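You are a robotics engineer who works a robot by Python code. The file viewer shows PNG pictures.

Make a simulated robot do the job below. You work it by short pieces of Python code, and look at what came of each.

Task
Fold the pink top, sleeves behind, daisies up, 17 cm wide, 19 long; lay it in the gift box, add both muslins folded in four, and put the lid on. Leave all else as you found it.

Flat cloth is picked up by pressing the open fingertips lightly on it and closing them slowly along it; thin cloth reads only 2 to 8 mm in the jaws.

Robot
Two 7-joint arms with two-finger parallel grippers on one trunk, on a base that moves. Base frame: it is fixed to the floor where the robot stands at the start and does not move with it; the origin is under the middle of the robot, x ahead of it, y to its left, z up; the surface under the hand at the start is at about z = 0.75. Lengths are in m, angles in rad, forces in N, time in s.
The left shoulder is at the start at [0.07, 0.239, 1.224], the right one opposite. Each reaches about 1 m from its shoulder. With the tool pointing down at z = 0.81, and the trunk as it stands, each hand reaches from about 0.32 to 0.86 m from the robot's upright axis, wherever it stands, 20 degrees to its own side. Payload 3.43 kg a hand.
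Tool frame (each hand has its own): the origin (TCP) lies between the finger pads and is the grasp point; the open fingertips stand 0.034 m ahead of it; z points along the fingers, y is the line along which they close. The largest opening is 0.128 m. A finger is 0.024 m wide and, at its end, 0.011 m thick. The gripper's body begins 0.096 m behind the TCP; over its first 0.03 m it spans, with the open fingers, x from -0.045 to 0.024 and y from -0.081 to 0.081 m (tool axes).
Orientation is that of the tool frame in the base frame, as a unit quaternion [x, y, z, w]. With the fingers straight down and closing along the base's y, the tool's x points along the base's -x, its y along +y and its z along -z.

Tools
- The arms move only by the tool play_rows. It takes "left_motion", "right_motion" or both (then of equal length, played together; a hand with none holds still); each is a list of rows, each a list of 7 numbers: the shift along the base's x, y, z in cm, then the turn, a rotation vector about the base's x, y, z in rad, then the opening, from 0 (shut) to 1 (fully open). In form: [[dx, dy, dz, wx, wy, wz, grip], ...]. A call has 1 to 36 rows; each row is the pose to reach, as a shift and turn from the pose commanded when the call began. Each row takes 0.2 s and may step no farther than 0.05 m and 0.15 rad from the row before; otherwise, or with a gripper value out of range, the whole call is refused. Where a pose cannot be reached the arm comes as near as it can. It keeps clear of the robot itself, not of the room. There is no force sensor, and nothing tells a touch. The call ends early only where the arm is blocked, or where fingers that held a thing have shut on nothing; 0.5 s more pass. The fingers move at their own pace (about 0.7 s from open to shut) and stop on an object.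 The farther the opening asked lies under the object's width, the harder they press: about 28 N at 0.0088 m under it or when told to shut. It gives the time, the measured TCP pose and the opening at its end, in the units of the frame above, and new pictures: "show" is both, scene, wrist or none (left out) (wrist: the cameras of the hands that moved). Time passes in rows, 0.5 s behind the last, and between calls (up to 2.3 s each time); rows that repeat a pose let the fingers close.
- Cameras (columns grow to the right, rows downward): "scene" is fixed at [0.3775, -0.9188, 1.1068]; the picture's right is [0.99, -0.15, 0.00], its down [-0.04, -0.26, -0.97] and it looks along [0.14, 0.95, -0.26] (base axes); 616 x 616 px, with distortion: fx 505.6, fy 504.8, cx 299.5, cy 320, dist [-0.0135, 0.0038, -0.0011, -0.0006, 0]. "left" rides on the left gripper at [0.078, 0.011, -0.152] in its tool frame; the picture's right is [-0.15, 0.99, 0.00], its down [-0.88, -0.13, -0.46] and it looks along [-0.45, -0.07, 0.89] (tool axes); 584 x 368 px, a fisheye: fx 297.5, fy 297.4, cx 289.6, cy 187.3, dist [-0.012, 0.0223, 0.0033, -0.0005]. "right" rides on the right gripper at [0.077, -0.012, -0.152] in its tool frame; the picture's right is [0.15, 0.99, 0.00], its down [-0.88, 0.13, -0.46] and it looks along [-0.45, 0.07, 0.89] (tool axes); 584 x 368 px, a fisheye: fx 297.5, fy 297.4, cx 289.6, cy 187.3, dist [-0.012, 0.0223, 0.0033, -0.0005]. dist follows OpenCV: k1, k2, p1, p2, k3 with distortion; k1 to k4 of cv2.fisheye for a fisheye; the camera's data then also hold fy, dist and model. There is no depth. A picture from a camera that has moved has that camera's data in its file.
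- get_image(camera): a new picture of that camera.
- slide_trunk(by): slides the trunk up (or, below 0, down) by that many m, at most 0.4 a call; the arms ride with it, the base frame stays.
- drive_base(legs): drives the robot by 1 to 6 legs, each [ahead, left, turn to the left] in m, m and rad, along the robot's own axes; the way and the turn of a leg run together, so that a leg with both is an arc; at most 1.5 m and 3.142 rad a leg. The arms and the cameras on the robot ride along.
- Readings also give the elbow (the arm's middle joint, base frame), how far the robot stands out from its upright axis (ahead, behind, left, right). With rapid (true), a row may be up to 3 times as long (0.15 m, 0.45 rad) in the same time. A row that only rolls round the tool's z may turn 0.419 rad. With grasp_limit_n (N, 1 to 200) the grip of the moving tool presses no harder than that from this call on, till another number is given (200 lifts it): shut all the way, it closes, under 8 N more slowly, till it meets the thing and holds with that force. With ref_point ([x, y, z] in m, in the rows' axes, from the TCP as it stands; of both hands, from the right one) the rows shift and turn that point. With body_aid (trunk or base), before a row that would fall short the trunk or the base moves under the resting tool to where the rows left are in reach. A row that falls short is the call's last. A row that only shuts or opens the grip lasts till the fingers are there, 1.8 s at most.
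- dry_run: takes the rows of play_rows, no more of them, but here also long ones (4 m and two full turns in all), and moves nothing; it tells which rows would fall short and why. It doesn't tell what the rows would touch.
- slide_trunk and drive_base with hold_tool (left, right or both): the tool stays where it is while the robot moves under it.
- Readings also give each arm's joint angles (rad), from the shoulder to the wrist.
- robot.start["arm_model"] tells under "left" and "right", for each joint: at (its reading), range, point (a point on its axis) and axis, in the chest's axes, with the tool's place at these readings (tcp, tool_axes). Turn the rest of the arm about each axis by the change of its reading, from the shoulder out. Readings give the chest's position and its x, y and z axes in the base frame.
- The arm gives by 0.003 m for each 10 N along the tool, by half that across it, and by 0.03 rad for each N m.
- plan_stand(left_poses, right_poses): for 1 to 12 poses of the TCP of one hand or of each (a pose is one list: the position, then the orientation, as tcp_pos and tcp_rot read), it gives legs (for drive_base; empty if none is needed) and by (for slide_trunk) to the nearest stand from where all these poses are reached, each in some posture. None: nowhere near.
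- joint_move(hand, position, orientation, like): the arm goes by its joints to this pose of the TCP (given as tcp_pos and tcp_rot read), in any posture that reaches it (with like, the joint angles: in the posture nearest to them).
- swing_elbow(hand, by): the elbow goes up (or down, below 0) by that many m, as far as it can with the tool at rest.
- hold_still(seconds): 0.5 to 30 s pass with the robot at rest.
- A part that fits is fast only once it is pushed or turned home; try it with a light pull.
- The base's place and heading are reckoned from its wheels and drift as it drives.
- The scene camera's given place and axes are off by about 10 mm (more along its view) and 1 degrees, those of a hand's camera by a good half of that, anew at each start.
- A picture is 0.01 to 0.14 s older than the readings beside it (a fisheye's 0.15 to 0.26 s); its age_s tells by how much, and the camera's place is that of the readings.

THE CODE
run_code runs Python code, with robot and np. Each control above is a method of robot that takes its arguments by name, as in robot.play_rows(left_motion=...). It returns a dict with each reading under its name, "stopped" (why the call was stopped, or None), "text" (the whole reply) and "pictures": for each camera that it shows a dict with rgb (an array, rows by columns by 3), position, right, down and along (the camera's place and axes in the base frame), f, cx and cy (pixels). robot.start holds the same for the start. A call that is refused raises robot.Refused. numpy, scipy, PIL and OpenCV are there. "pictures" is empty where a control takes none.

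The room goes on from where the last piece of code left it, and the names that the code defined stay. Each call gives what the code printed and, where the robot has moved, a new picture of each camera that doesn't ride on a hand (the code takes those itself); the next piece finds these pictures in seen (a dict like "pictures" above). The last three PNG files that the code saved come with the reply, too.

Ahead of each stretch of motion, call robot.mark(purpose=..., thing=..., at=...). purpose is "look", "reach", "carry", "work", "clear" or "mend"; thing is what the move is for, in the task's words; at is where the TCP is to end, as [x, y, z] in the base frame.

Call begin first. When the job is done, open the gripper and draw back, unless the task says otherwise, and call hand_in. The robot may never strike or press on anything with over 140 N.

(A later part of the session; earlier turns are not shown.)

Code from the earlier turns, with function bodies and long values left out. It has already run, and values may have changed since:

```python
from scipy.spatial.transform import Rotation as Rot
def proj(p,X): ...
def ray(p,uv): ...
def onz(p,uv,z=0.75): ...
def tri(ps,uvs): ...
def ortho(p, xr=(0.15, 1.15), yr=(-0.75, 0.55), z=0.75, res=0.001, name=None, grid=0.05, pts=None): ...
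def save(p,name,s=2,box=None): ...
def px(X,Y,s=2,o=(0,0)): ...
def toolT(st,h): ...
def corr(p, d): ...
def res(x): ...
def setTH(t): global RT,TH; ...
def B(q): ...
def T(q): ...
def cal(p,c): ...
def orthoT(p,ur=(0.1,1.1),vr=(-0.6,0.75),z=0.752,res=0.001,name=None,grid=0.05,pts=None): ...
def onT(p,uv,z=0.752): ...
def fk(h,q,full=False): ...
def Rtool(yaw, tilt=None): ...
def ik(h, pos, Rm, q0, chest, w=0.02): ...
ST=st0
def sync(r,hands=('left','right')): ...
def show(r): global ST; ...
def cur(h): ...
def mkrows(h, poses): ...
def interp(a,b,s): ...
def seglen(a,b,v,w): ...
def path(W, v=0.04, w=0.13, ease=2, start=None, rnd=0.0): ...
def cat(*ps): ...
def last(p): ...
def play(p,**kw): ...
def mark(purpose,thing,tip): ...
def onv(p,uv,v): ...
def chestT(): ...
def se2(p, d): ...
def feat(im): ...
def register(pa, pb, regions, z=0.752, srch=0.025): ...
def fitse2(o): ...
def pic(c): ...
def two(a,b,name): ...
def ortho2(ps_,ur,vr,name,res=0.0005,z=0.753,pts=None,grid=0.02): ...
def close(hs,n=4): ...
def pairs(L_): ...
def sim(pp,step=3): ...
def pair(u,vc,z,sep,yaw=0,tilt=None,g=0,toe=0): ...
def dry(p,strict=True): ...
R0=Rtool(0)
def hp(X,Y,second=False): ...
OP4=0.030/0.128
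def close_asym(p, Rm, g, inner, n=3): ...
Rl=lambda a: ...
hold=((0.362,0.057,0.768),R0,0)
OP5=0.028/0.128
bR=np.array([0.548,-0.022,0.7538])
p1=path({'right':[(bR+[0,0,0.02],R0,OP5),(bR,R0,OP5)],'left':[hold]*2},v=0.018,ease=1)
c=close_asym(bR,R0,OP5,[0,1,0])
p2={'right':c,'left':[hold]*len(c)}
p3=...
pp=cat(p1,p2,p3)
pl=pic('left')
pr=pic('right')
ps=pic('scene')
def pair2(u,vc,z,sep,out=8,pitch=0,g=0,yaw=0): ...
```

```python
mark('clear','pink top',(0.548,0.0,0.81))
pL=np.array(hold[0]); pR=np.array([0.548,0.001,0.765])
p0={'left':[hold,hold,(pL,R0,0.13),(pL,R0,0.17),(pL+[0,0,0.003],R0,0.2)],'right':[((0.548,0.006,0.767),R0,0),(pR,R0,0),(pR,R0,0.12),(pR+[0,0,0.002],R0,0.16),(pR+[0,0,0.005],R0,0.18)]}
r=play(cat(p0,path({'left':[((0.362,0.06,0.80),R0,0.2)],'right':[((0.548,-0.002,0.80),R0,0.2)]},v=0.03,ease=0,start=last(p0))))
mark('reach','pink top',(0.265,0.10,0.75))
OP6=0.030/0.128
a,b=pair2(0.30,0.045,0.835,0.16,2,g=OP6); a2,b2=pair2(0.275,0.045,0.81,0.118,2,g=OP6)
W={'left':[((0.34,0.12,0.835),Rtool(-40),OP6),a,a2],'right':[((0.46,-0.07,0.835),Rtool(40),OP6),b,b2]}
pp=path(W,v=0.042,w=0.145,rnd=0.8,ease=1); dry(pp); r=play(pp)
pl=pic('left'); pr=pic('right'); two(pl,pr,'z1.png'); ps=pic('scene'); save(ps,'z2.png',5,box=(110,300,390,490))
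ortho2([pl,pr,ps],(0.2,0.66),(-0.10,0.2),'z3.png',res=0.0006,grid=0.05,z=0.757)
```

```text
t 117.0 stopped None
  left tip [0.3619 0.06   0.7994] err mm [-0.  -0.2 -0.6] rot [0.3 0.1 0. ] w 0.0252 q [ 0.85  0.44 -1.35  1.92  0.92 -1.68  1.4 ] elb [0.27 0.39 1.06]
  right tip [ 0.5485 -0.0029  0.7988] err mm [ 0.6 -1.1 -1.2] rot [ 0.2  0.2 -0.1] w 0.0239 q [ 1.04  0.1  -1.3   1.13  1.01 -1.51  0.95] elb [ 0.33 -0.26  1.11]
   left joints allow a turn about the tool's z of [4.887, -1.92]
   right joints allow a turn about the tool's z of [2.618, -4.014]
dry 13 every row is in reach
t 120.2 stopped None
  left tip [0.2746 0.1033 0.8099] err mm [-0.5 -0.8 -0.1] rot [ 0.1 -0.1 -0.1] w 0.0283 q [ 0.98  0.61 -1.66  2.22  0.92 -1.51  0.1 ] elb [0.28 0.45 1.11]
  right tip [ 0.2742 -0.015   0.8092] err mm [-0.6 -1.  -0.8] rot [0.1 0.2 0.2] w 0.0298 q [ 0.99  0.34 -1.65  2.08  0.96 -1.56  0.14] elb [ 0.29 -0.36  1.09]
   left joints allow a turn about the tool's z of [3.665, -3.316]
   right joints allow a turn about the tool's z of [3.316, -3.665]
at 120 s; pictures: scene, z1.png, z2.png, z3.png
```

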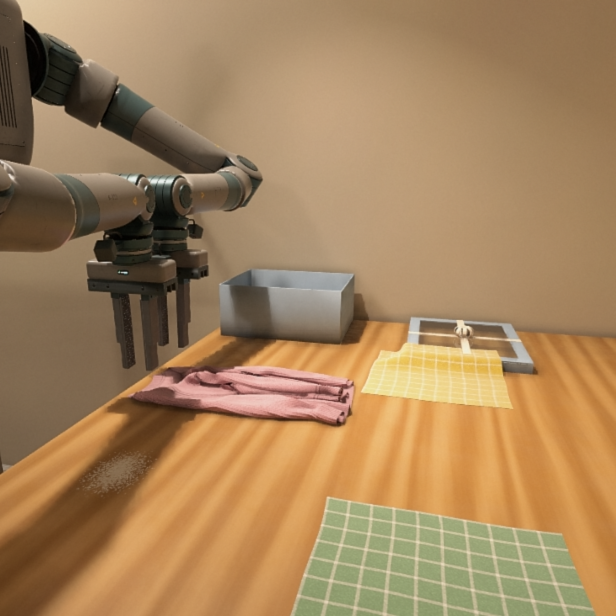

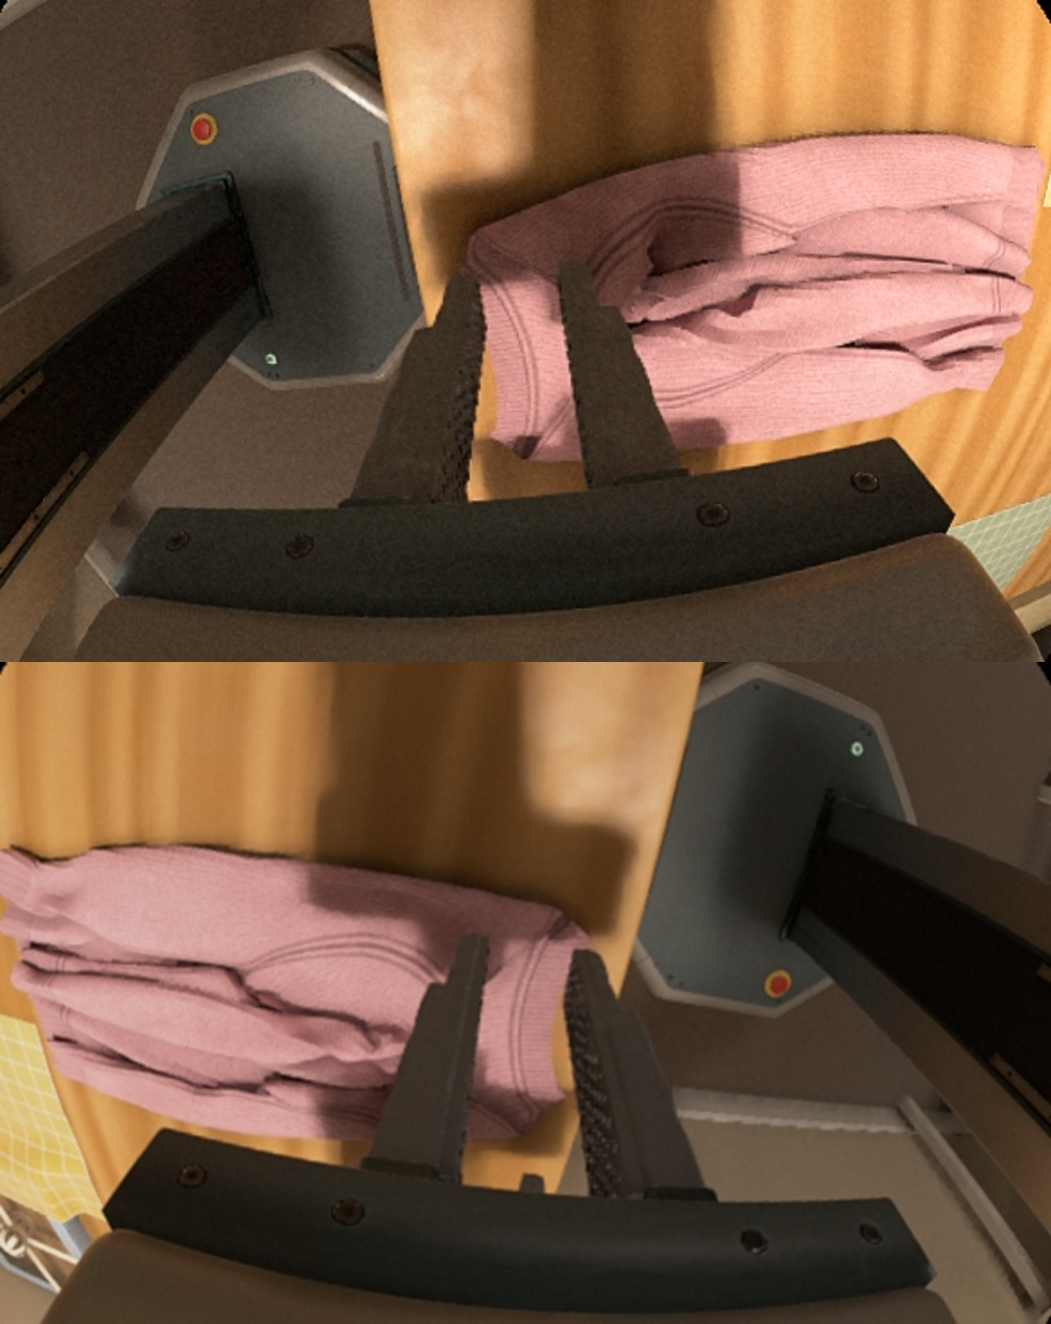

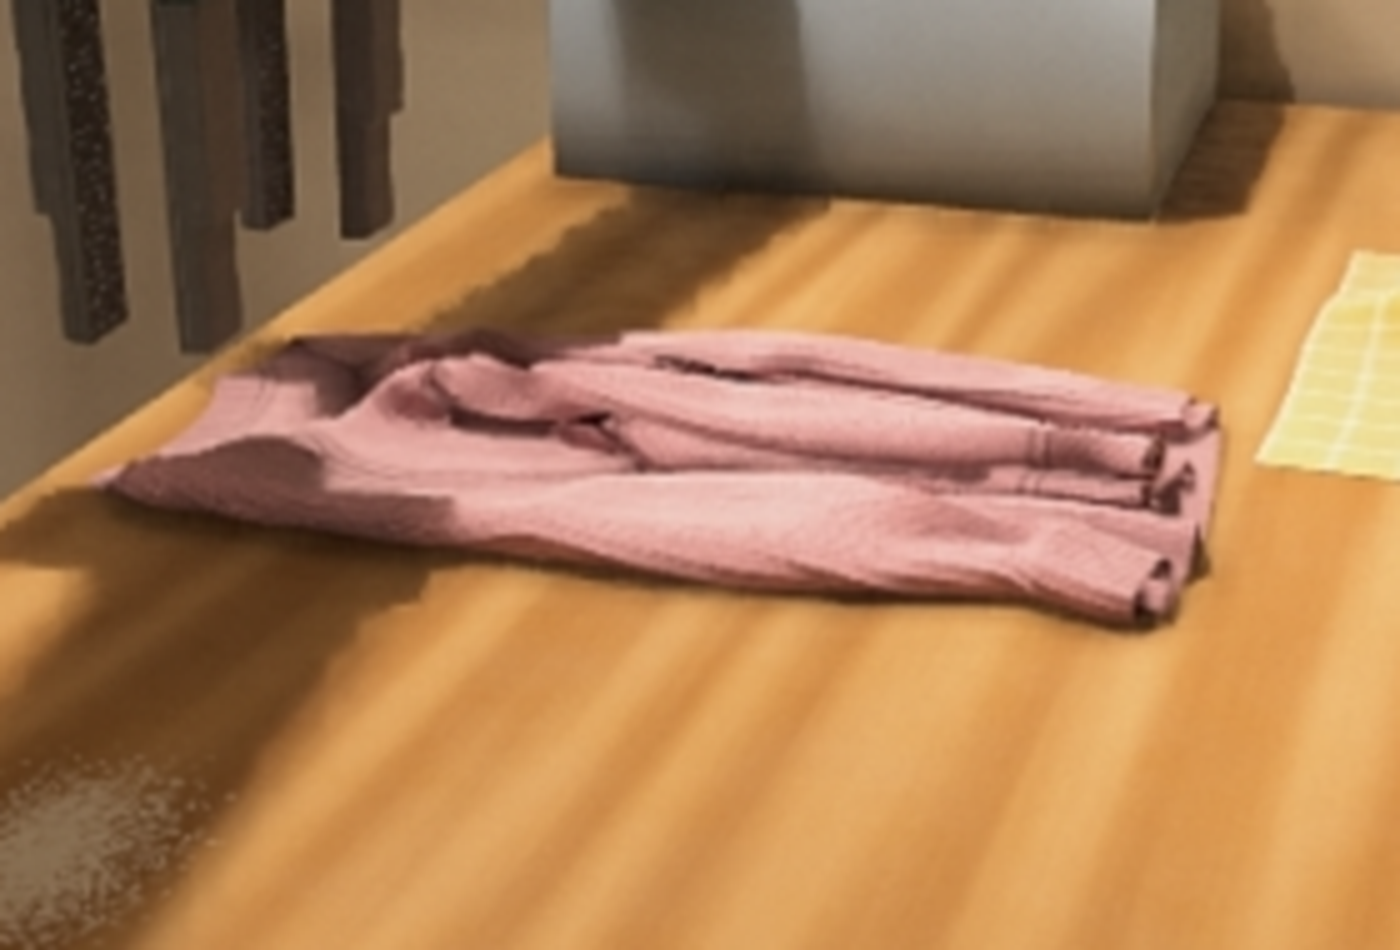

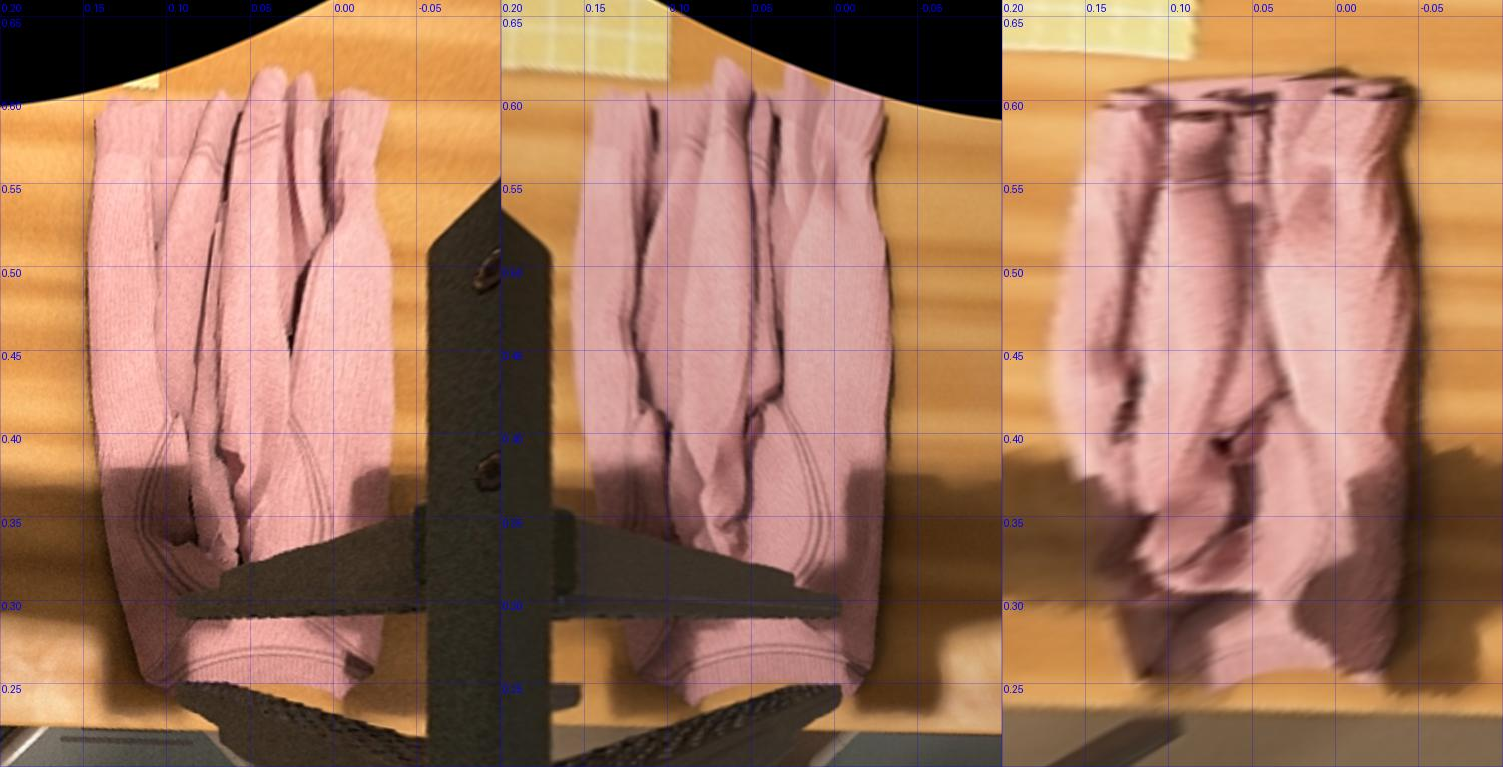

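```python
OP6=0.032/0.128
a,b=pair2(0.254,0.0435,0.7505,0.109,3,g=OP6); a0,b0=pair2(0.254,0.0435,0.778,0.109,3,g=OP6)
p1=path({'left':[a0,a],'right':[b0,b]},v=0.02,rnd=0.4,ease=1)
mark('work','pink top',(0.615,0.108,0.775))
p2={'left':close_asym(a[0],a[1],OP6,[1,0,0]),'right':close_asym(b[0],b[1],OP6,[1,0,0])}
p3=path(pairs([pair2(0.283,0.0445,0.80,0.109,3)]),v=0.022,ease=1,start=last(p2))
Wf=pairs([pair2(0.335,0.046,0.87,0.109,3),pair2(0.415,0.049,0.915,0.109,3),pair2(0.50,0.051,0.912,0.109,3),pair2(0.57,0.053,0.865,0.109,3),pair2(0.603,0.054,0.815,0.109,3),pair2(0.612,0.054,0.785,0.109,3)])
p4=path(Wf,v=0.026,rnd=0.8,ease=1,start=last(p3))
dry(cat(p1,p2,p3,p4)); r=play(cat(p1,p2,p3))
pl=pic('left'); pr=pic('right'); two(pl,pr,'z1.png'); ps=pic('scene'); save(ps,'z2.png',5,box=(100,300,380,490))
```

```text
dry 34 every row is in reach
t 124.9 stopped None
  left tip [0.2824 0.0983 0.7997] err mm [-0.7 -0.7 -0.3] rot [-0.  -0.2  0.2] w 0.0017 q [ 0.98  0.61 -1.66  2.19  0.91 -1.47  0.08] elb [0.28 0.45 1.11]
  right tip [ 0.2828 -0.0108  0.7995] err mm [-0.1 -0.8 -0.5] rot [0.  0.2 0.3] w 0.0 q [ 0.99  0.34 -1.66  2.04  0.95 -1.52  0.12] elb [ 0.29 -0.36  1.09]
   left joints allow a turn about the tool's z of [2.618, -2.967]
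   right joints allow a turn about the tool's z of [2.967, -2.967]
at 125 s; pictures: scene, z1.png, z2.png
```

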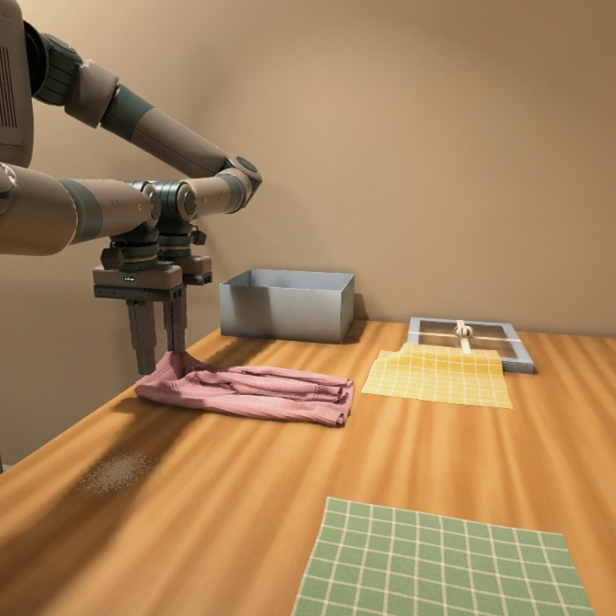

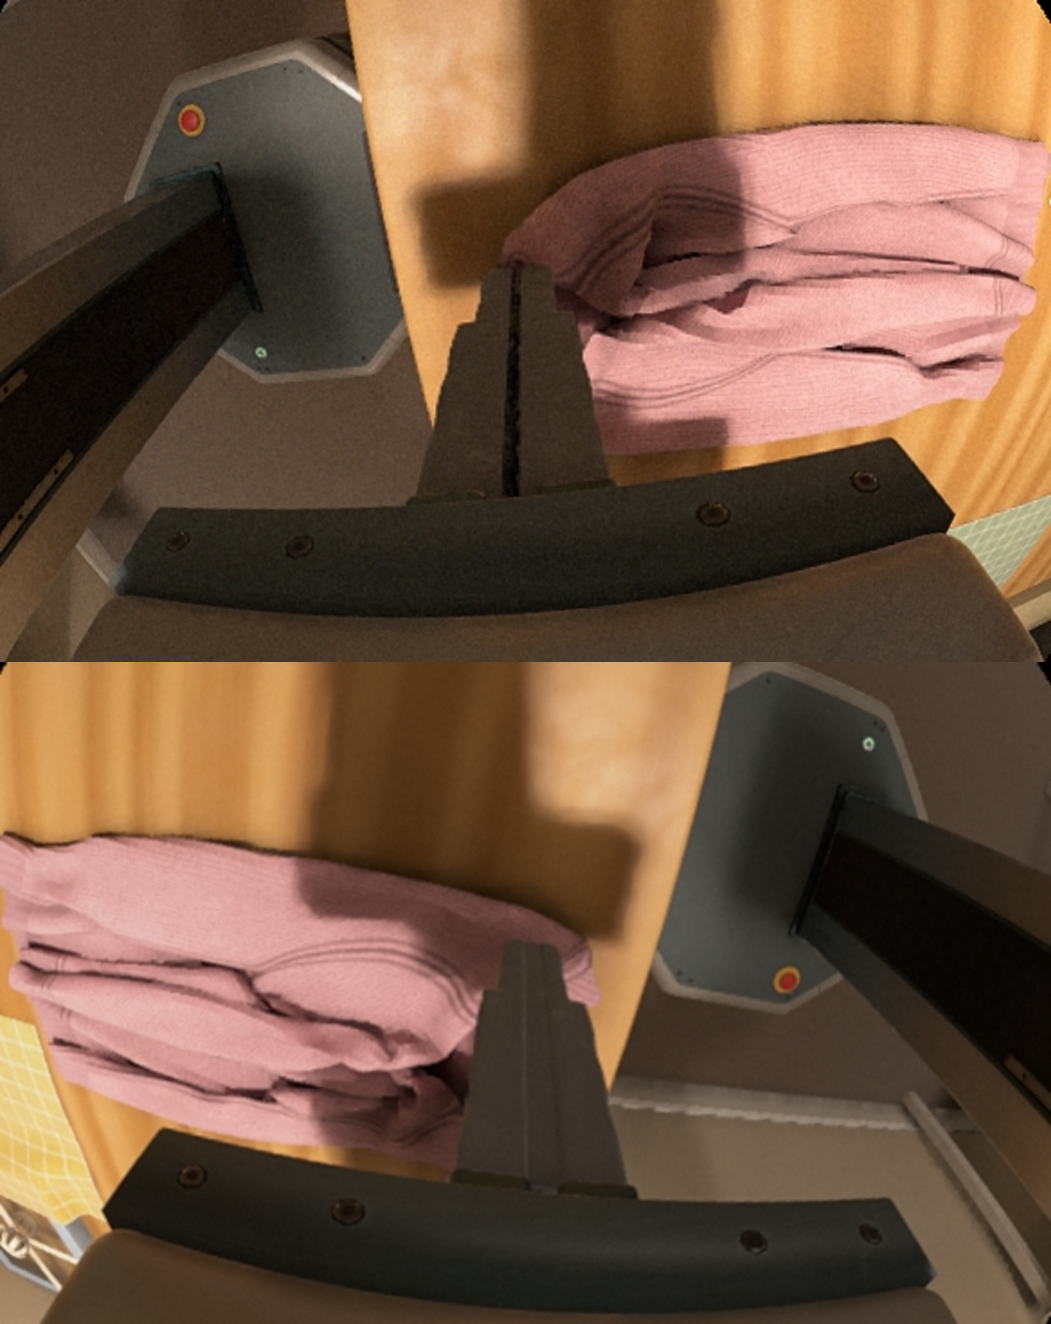

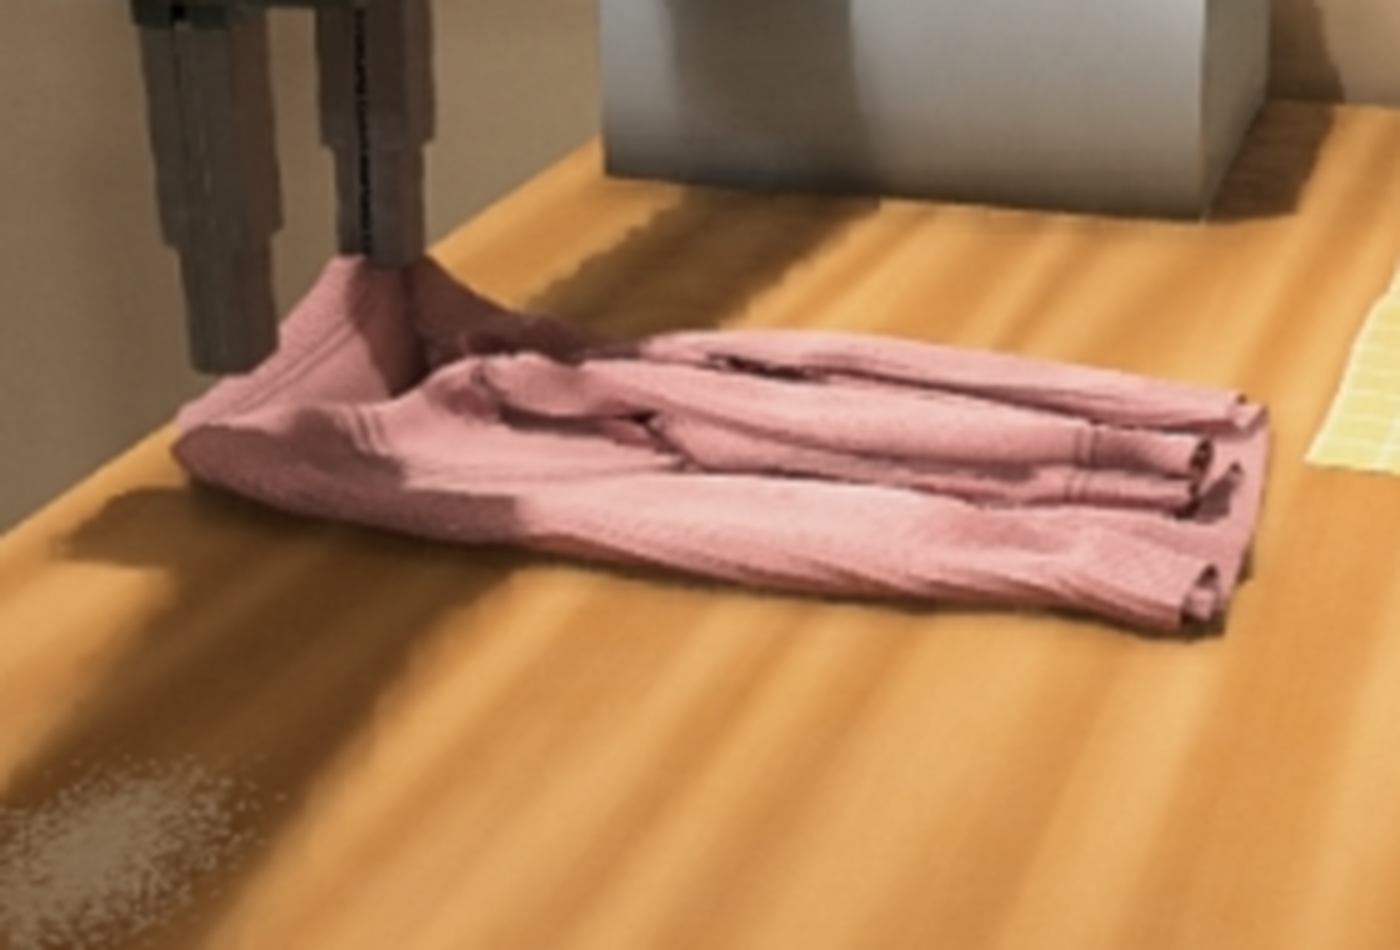

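```python
save(pl,'z1.png',7,box=(230,90,380,200)); save(pr,'z2.png',7,box=(220,100,370,220))
ortho2([pr],(0.22,0.36),(-0.06,0.06),'z3.png',res=0.0002,grid=0.01,z=0.757)
```

```text
at 125 s; pictures: z1.png, z2.png, z3.png
```

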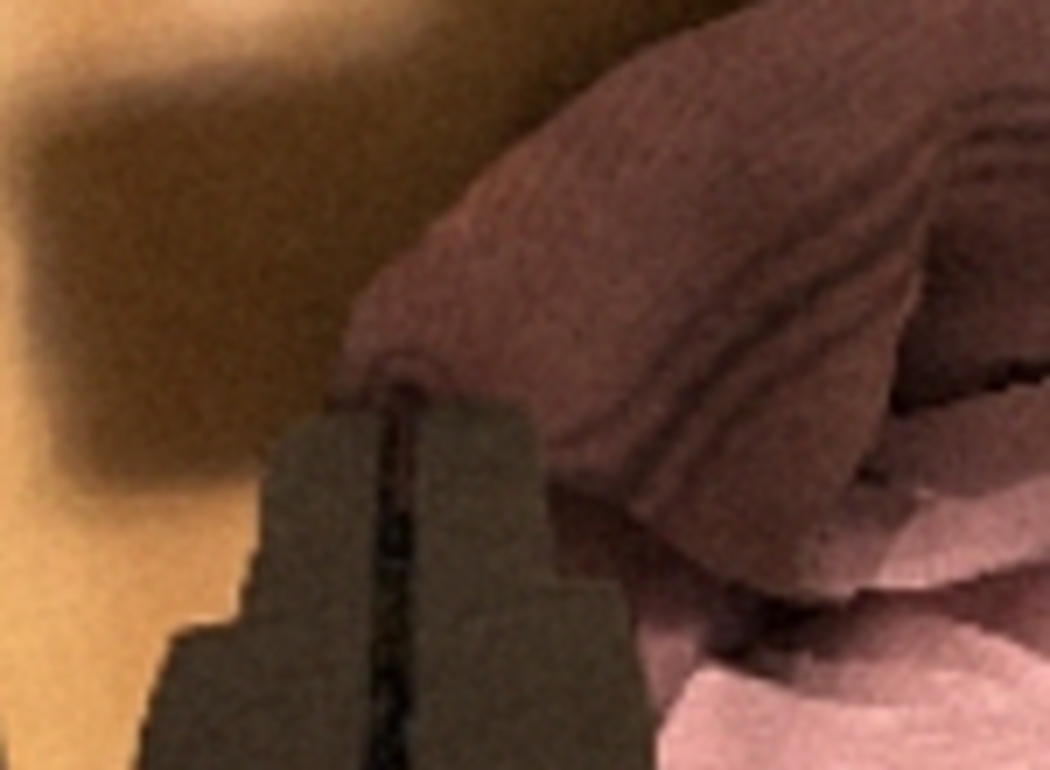

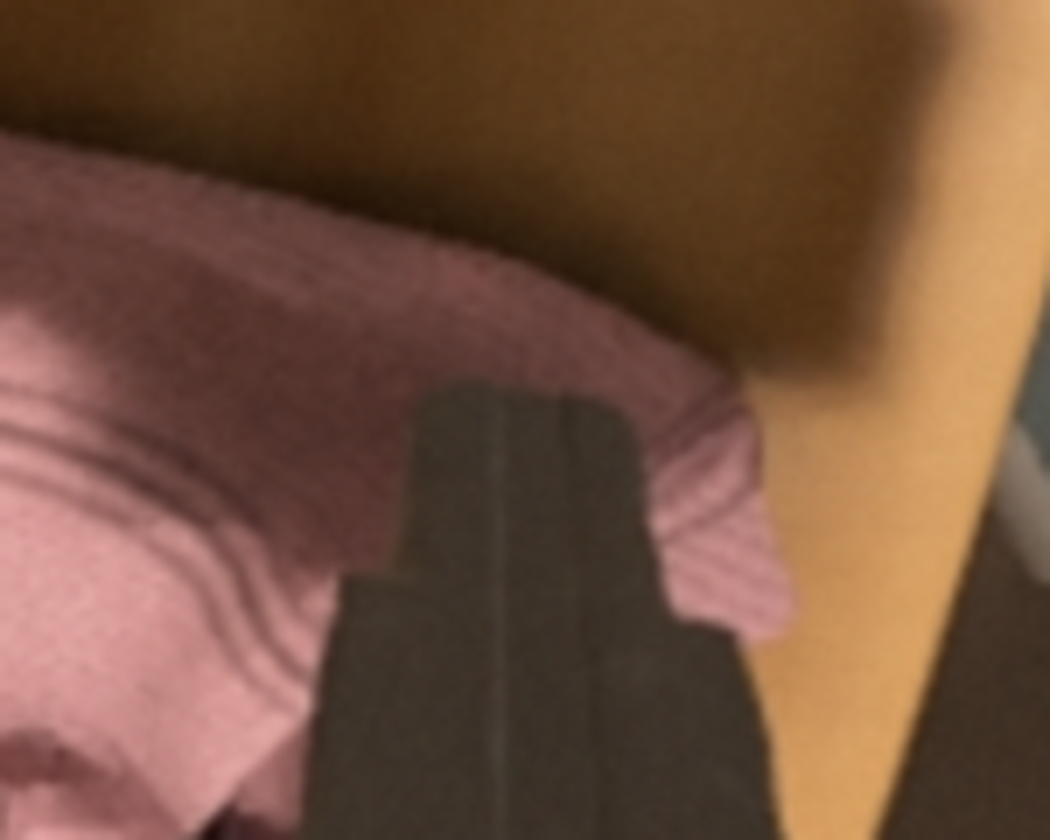

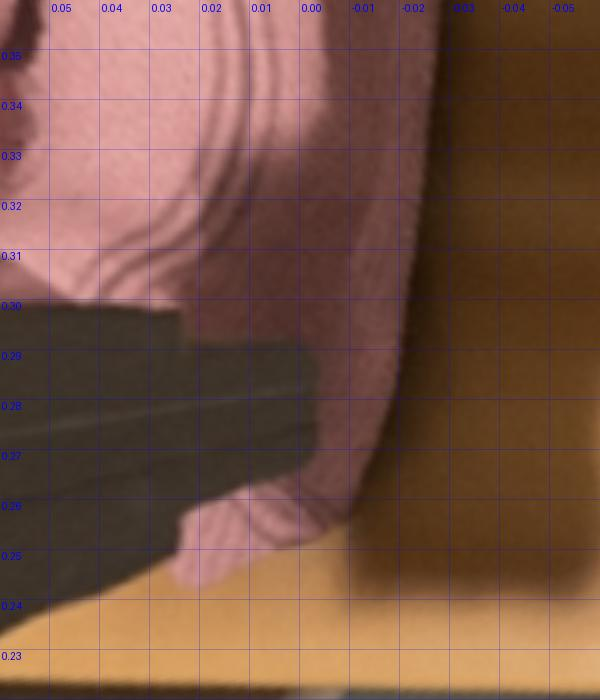

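```python
mark('mend','pink top',(0.266,-0.004,0.75))
RLh=pair2(0,0,0,0.1,3)[0][1]; RRh=pair2(0,0,0,0.1,2,pitch=-3)[1][1]
OP7=0.038/0.128
hl=((0.271,0.101,0.758),RLh,0); bR=np.array([0.266,-0.004,0.7498])
p0={'left':[((0.279,0.099,0.787),RLh,0),((0.274,0.10,0.77),RLh,0),hl,hl],'right':[((0.276,-0.008,0.797),RRh,OP7),((0.269,-0.005,0.79),RRh,OP7),((0.266,-0.004,0.782),RRh,OP7),((0.266,-0.004,0.772),RRh,OP7)]}
p1=path({'left':[hl],'right':[(bR,RRh,OP7)]},v=0.014,ease=0,start=last(p0))
dry(cat(p0,p1)); r=play(cat(p0,p1))
pr=pic('right'); save(pr,'z1.png',6,box=(200,90,390,230))
```

```text
dry 6 every row is in reach
t 126.9 stopped None
  left tip [0.2705 0.1005 0.7577] err mm [-0.6 -0.5 -0.3] rot [-0.  -0.2  0.2] w 0.0017 q [ 0.91  0.6  -1.69  2.13  0.83 -1.41  0.06] elb [0.26 0.45 1.09]
  right tip [ 0.2664 -0.0042  0.7529] err mm [ 0.4 -0.2  3.1] rot [0.1 0.1 0.3] w 0.0378 q [ 0.92  0.31 -1.73  2.    0.79 -1.5   0.15] elb [ 0.28 -0.35  1.06]
   left joints allow a turn about the tool's z of [2.618, -2.793]
   right joints allow a turn about the tool's z of [4.014, -3.84]
at 127 s; pictures: scene, z1.png
```

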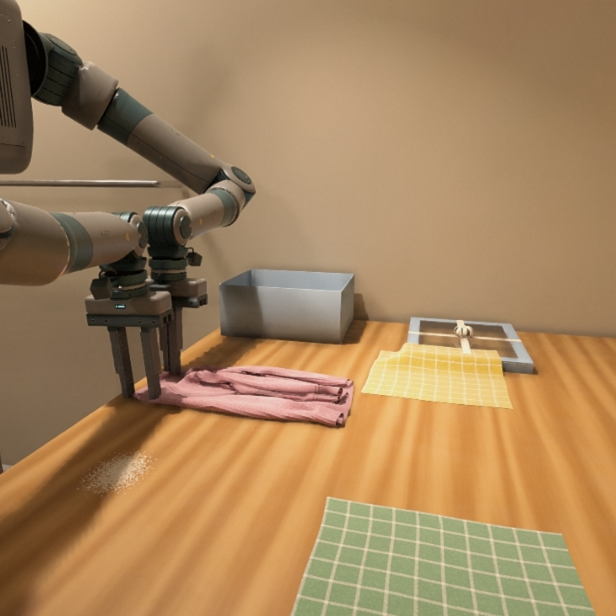

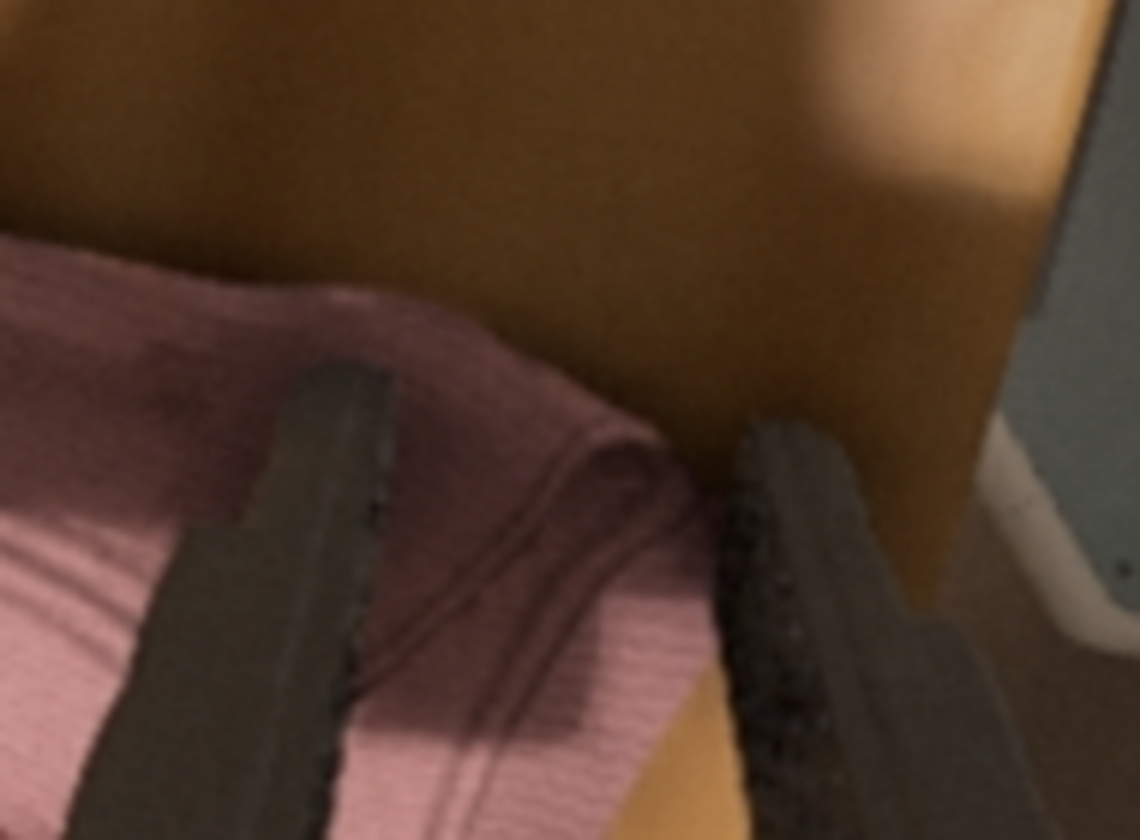

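```python
mark('work','pink top',(0.615,0.0,0.775))
c=close_asym(bR,RRh,OP7,[0.4,0,0],n=4); p2={'right':c,'left':[hl]*len(c)}
p3=path({'left':[((0.281,0.100,0.797),RLh,0)],'right':[((0.289,-0.005,0.795),pair2(0,0,0,.1,3)[1][1],0)]},v=0.022,ease=1,start=last(p2))
r=play(cat(p2,p3))
pl=pic('left'); pr=pic('right'); two(pl,pr,'z1.png'); ps=pic('scene'); save(ps,'z2.png',5,box=(100,300,380,490))
```

```text
t 134.7 stopped None
  left tip [0.2809 0.0994 0.7963] err mm [-0.2 -0.6 -0.7] rot [-0.  -0.2  0.2] w 0.0017 q [ 0.96  0.61 -1.65  2.18  0.9  -1.47  0.08] elb [0.27 0.45 1.1 ]
  right tip [ 0.289  -0.0058  0.794 ] err mm [ 0.1 -0.9 -1. ] rot [0.1 0.3 0. ] w 0.004 q [ 0.98  0.33 -1.65  2.01  0.95 -1.52  0.1 ] elb [ 0.29 -0.36  1.08]
   left joints allow a turn about the tool's z of [2.618, -2.967]
   right joints allow a turn about the tool's z of [2.967, -2.793]
at 135 s; pictures: scene, z1.png, z2.png
```

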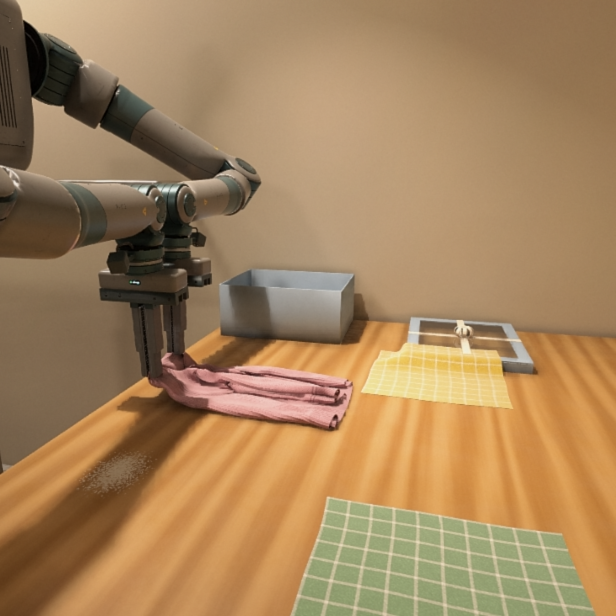

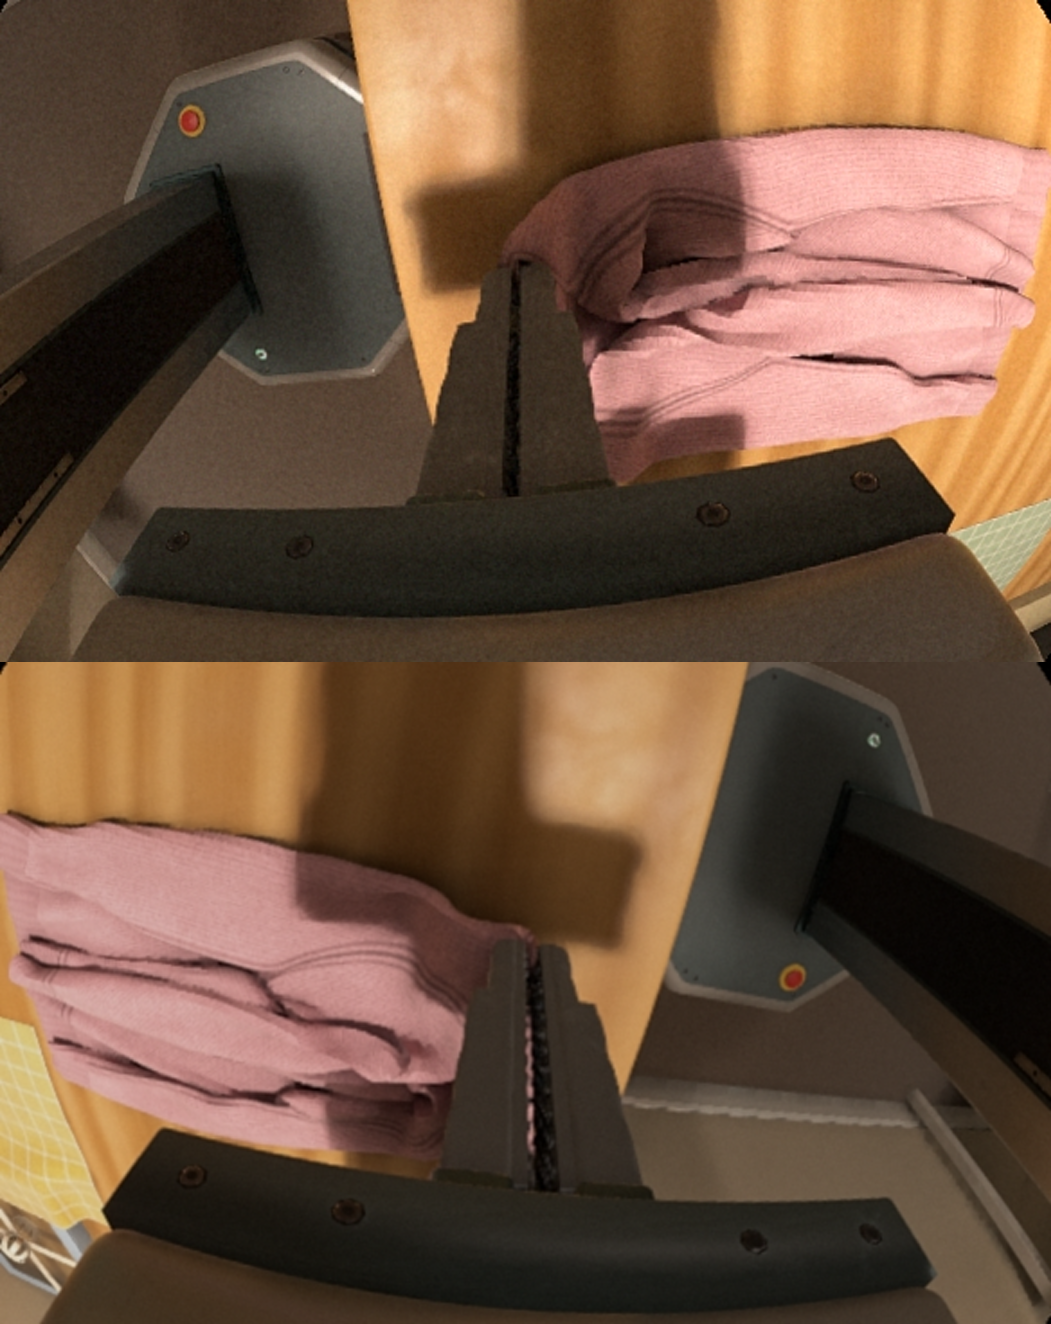

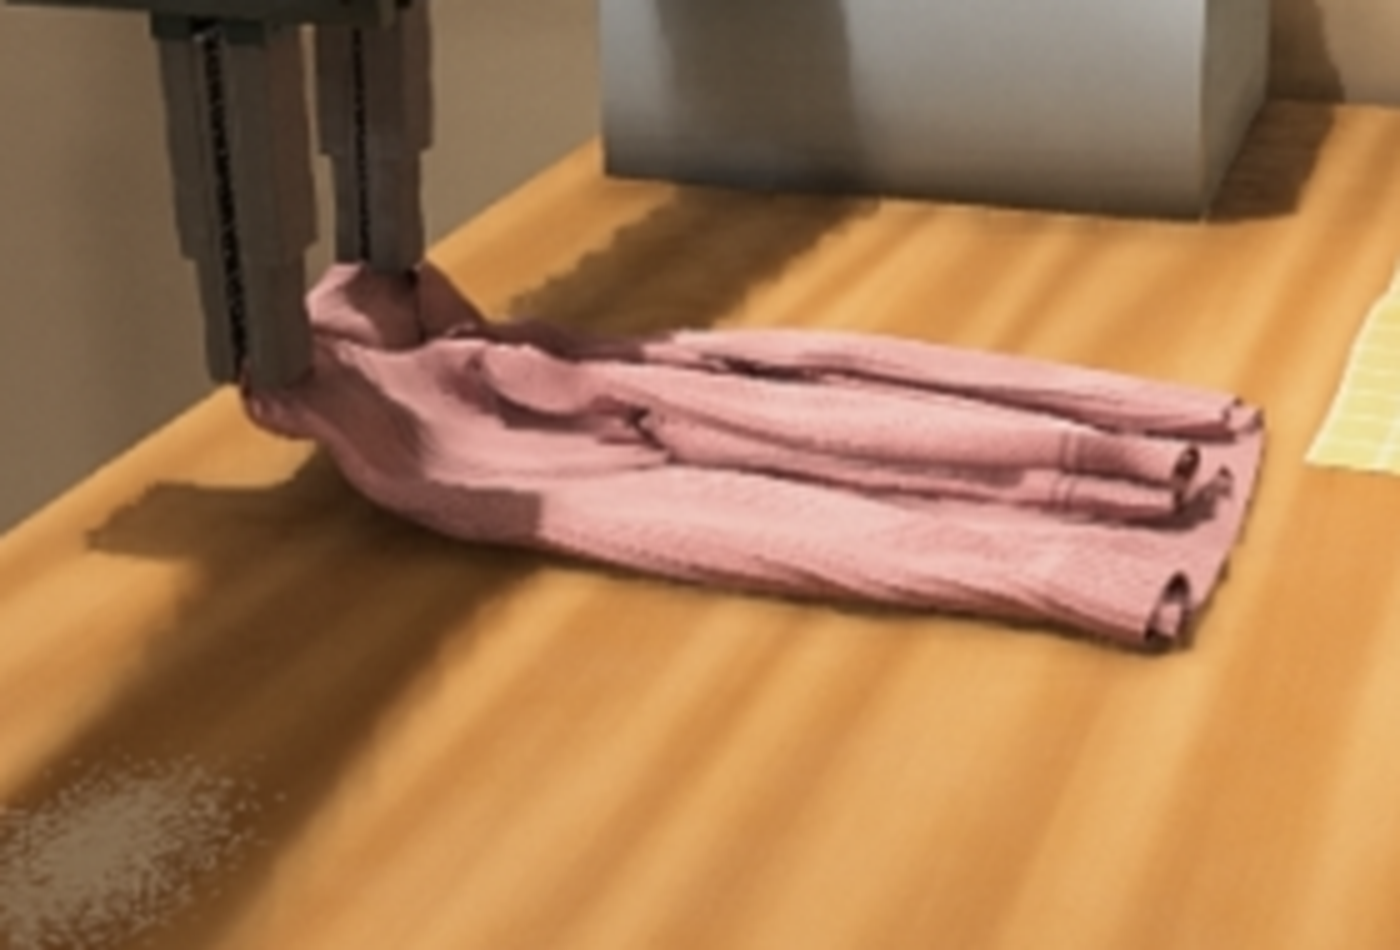

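```python
ortho2([pl,pr,ps],(0.34,0.66),(-0.08,0.18),'z3.png',res=0.0005,grid=0.02,z=0.757)
```

```text
at 135 s; pictures: z3.png
```

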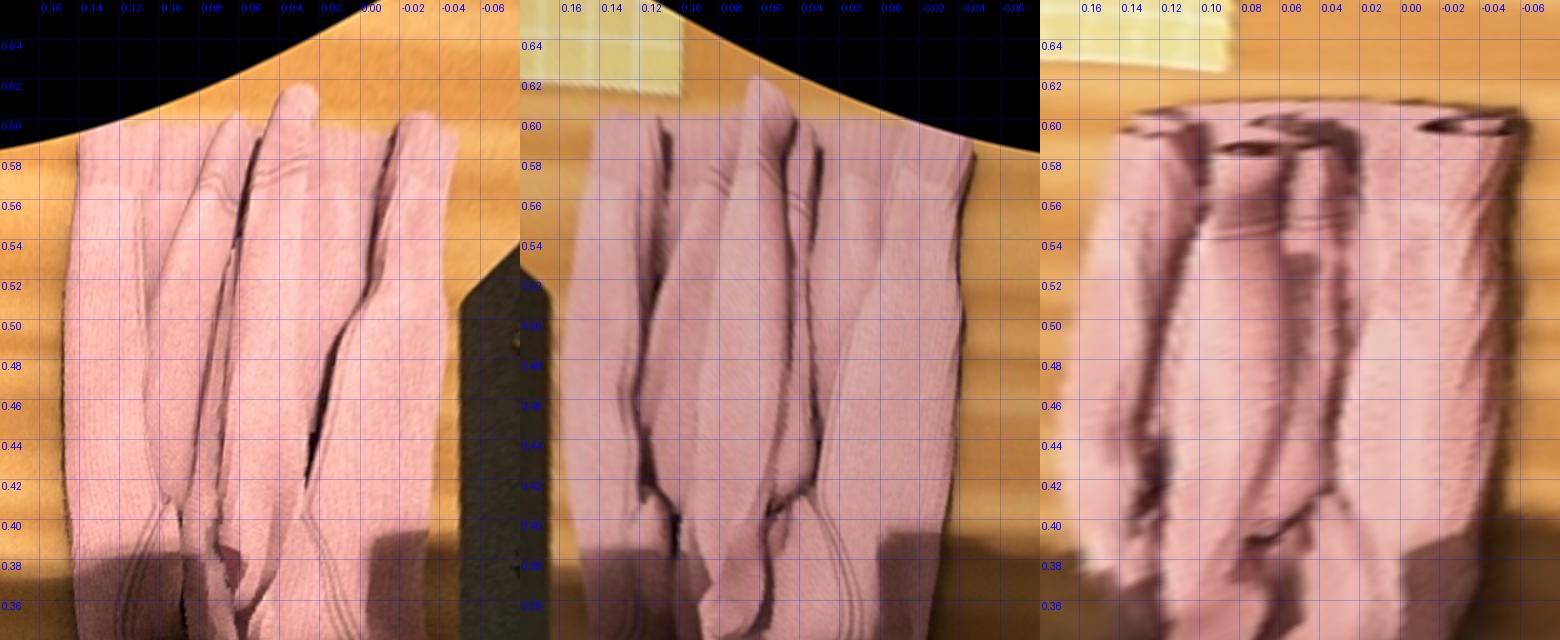

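```python
mark('mend','pink top',(0.555,-0.009,0.755))
RRh=pair2(0,0,0,.1,3)[1][1]
eL=np.array([0.269,0.101,0.759]); eR=np.array([0.276,-0.007,0.759])
p0=path({'left':[(eL,RLh,0)],'right':[(eR,RRh,0)]},v=0.02,ease=1)
p1={'left':[(eL,RLh,0.13),(eL+[-0.004,0,0.001],RLh,0.2),(eL+[-0.008,0,0.004],RLh,OP4)],'right':[(eR,RRh,0.13),(eR+[-0.004,0,0.001],RRh,0.2),(eR+[-0.008,0,0.004],RRh,OP4)]}
R180=Rtool(179)
W={'left':[((0.265,0.11,0.81),RLh,OP4),((0.35,0.15,0.825),Rtool(-45),OP4),((0.45,0.118,0.815),R0,OP4),((0.452,0.114,0.80),R0,OP4)],
   'right':[((0.27,-0.02,0.81),RRh,OP4),((0.43,-0.06,0.825),Rtool(135),OP4),((0.555,-0.012,0.815),R180,OP4),((0.556,-0.009,0.80),R180,OP4)]}
p2=path(W,v=0.042,w=0.145,rnd=0.7,ease=1,start=last(p1))
pp=cat(p0,p1,p2); dry(pp); r=play(pp)
pl=pic('left'); pr=pic('right'); two(pl,pr,'z1.png'); ps=pic('scene'); save(ps,'z2.png',5,box=(110,300,390,490))
ortho2([pl,pr],(0.22,0.64),(-0.08,0.18),'z3.png',res=0.0004,grid=0.02,z=0.762)
```

```text
dry 20 every row is in reach
t 144.6 stopped None
  left tip [0.4523 0.1142 0.7996] err mm [ 0.4 -0.  -0.4] rot [0.3 0.1 0. ] w 0.03 q [ 0.93  0.5  -1.31  1.71  1.   -1.57  1.16] elb [0.29 0.41 1.09]
  right tip [ 0.556  -0.0097  0.7986] err mm [ 0.  -0.5 -1.4] rot [-0.4  0.   0.1] w 0.03 q [ 1.26  0.11 -1.73  1.11  1.36 -1.26 -2.09] elb [ 0.36 -0.27  1.18]
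   left joints allow a turn about the tool's z of [4.363, -2.269]
   right joints allow a turn about the tool's z of [5.236, -0.873]
at 145 s; pictures: scene, z1.png, z2.png, z3.png
```

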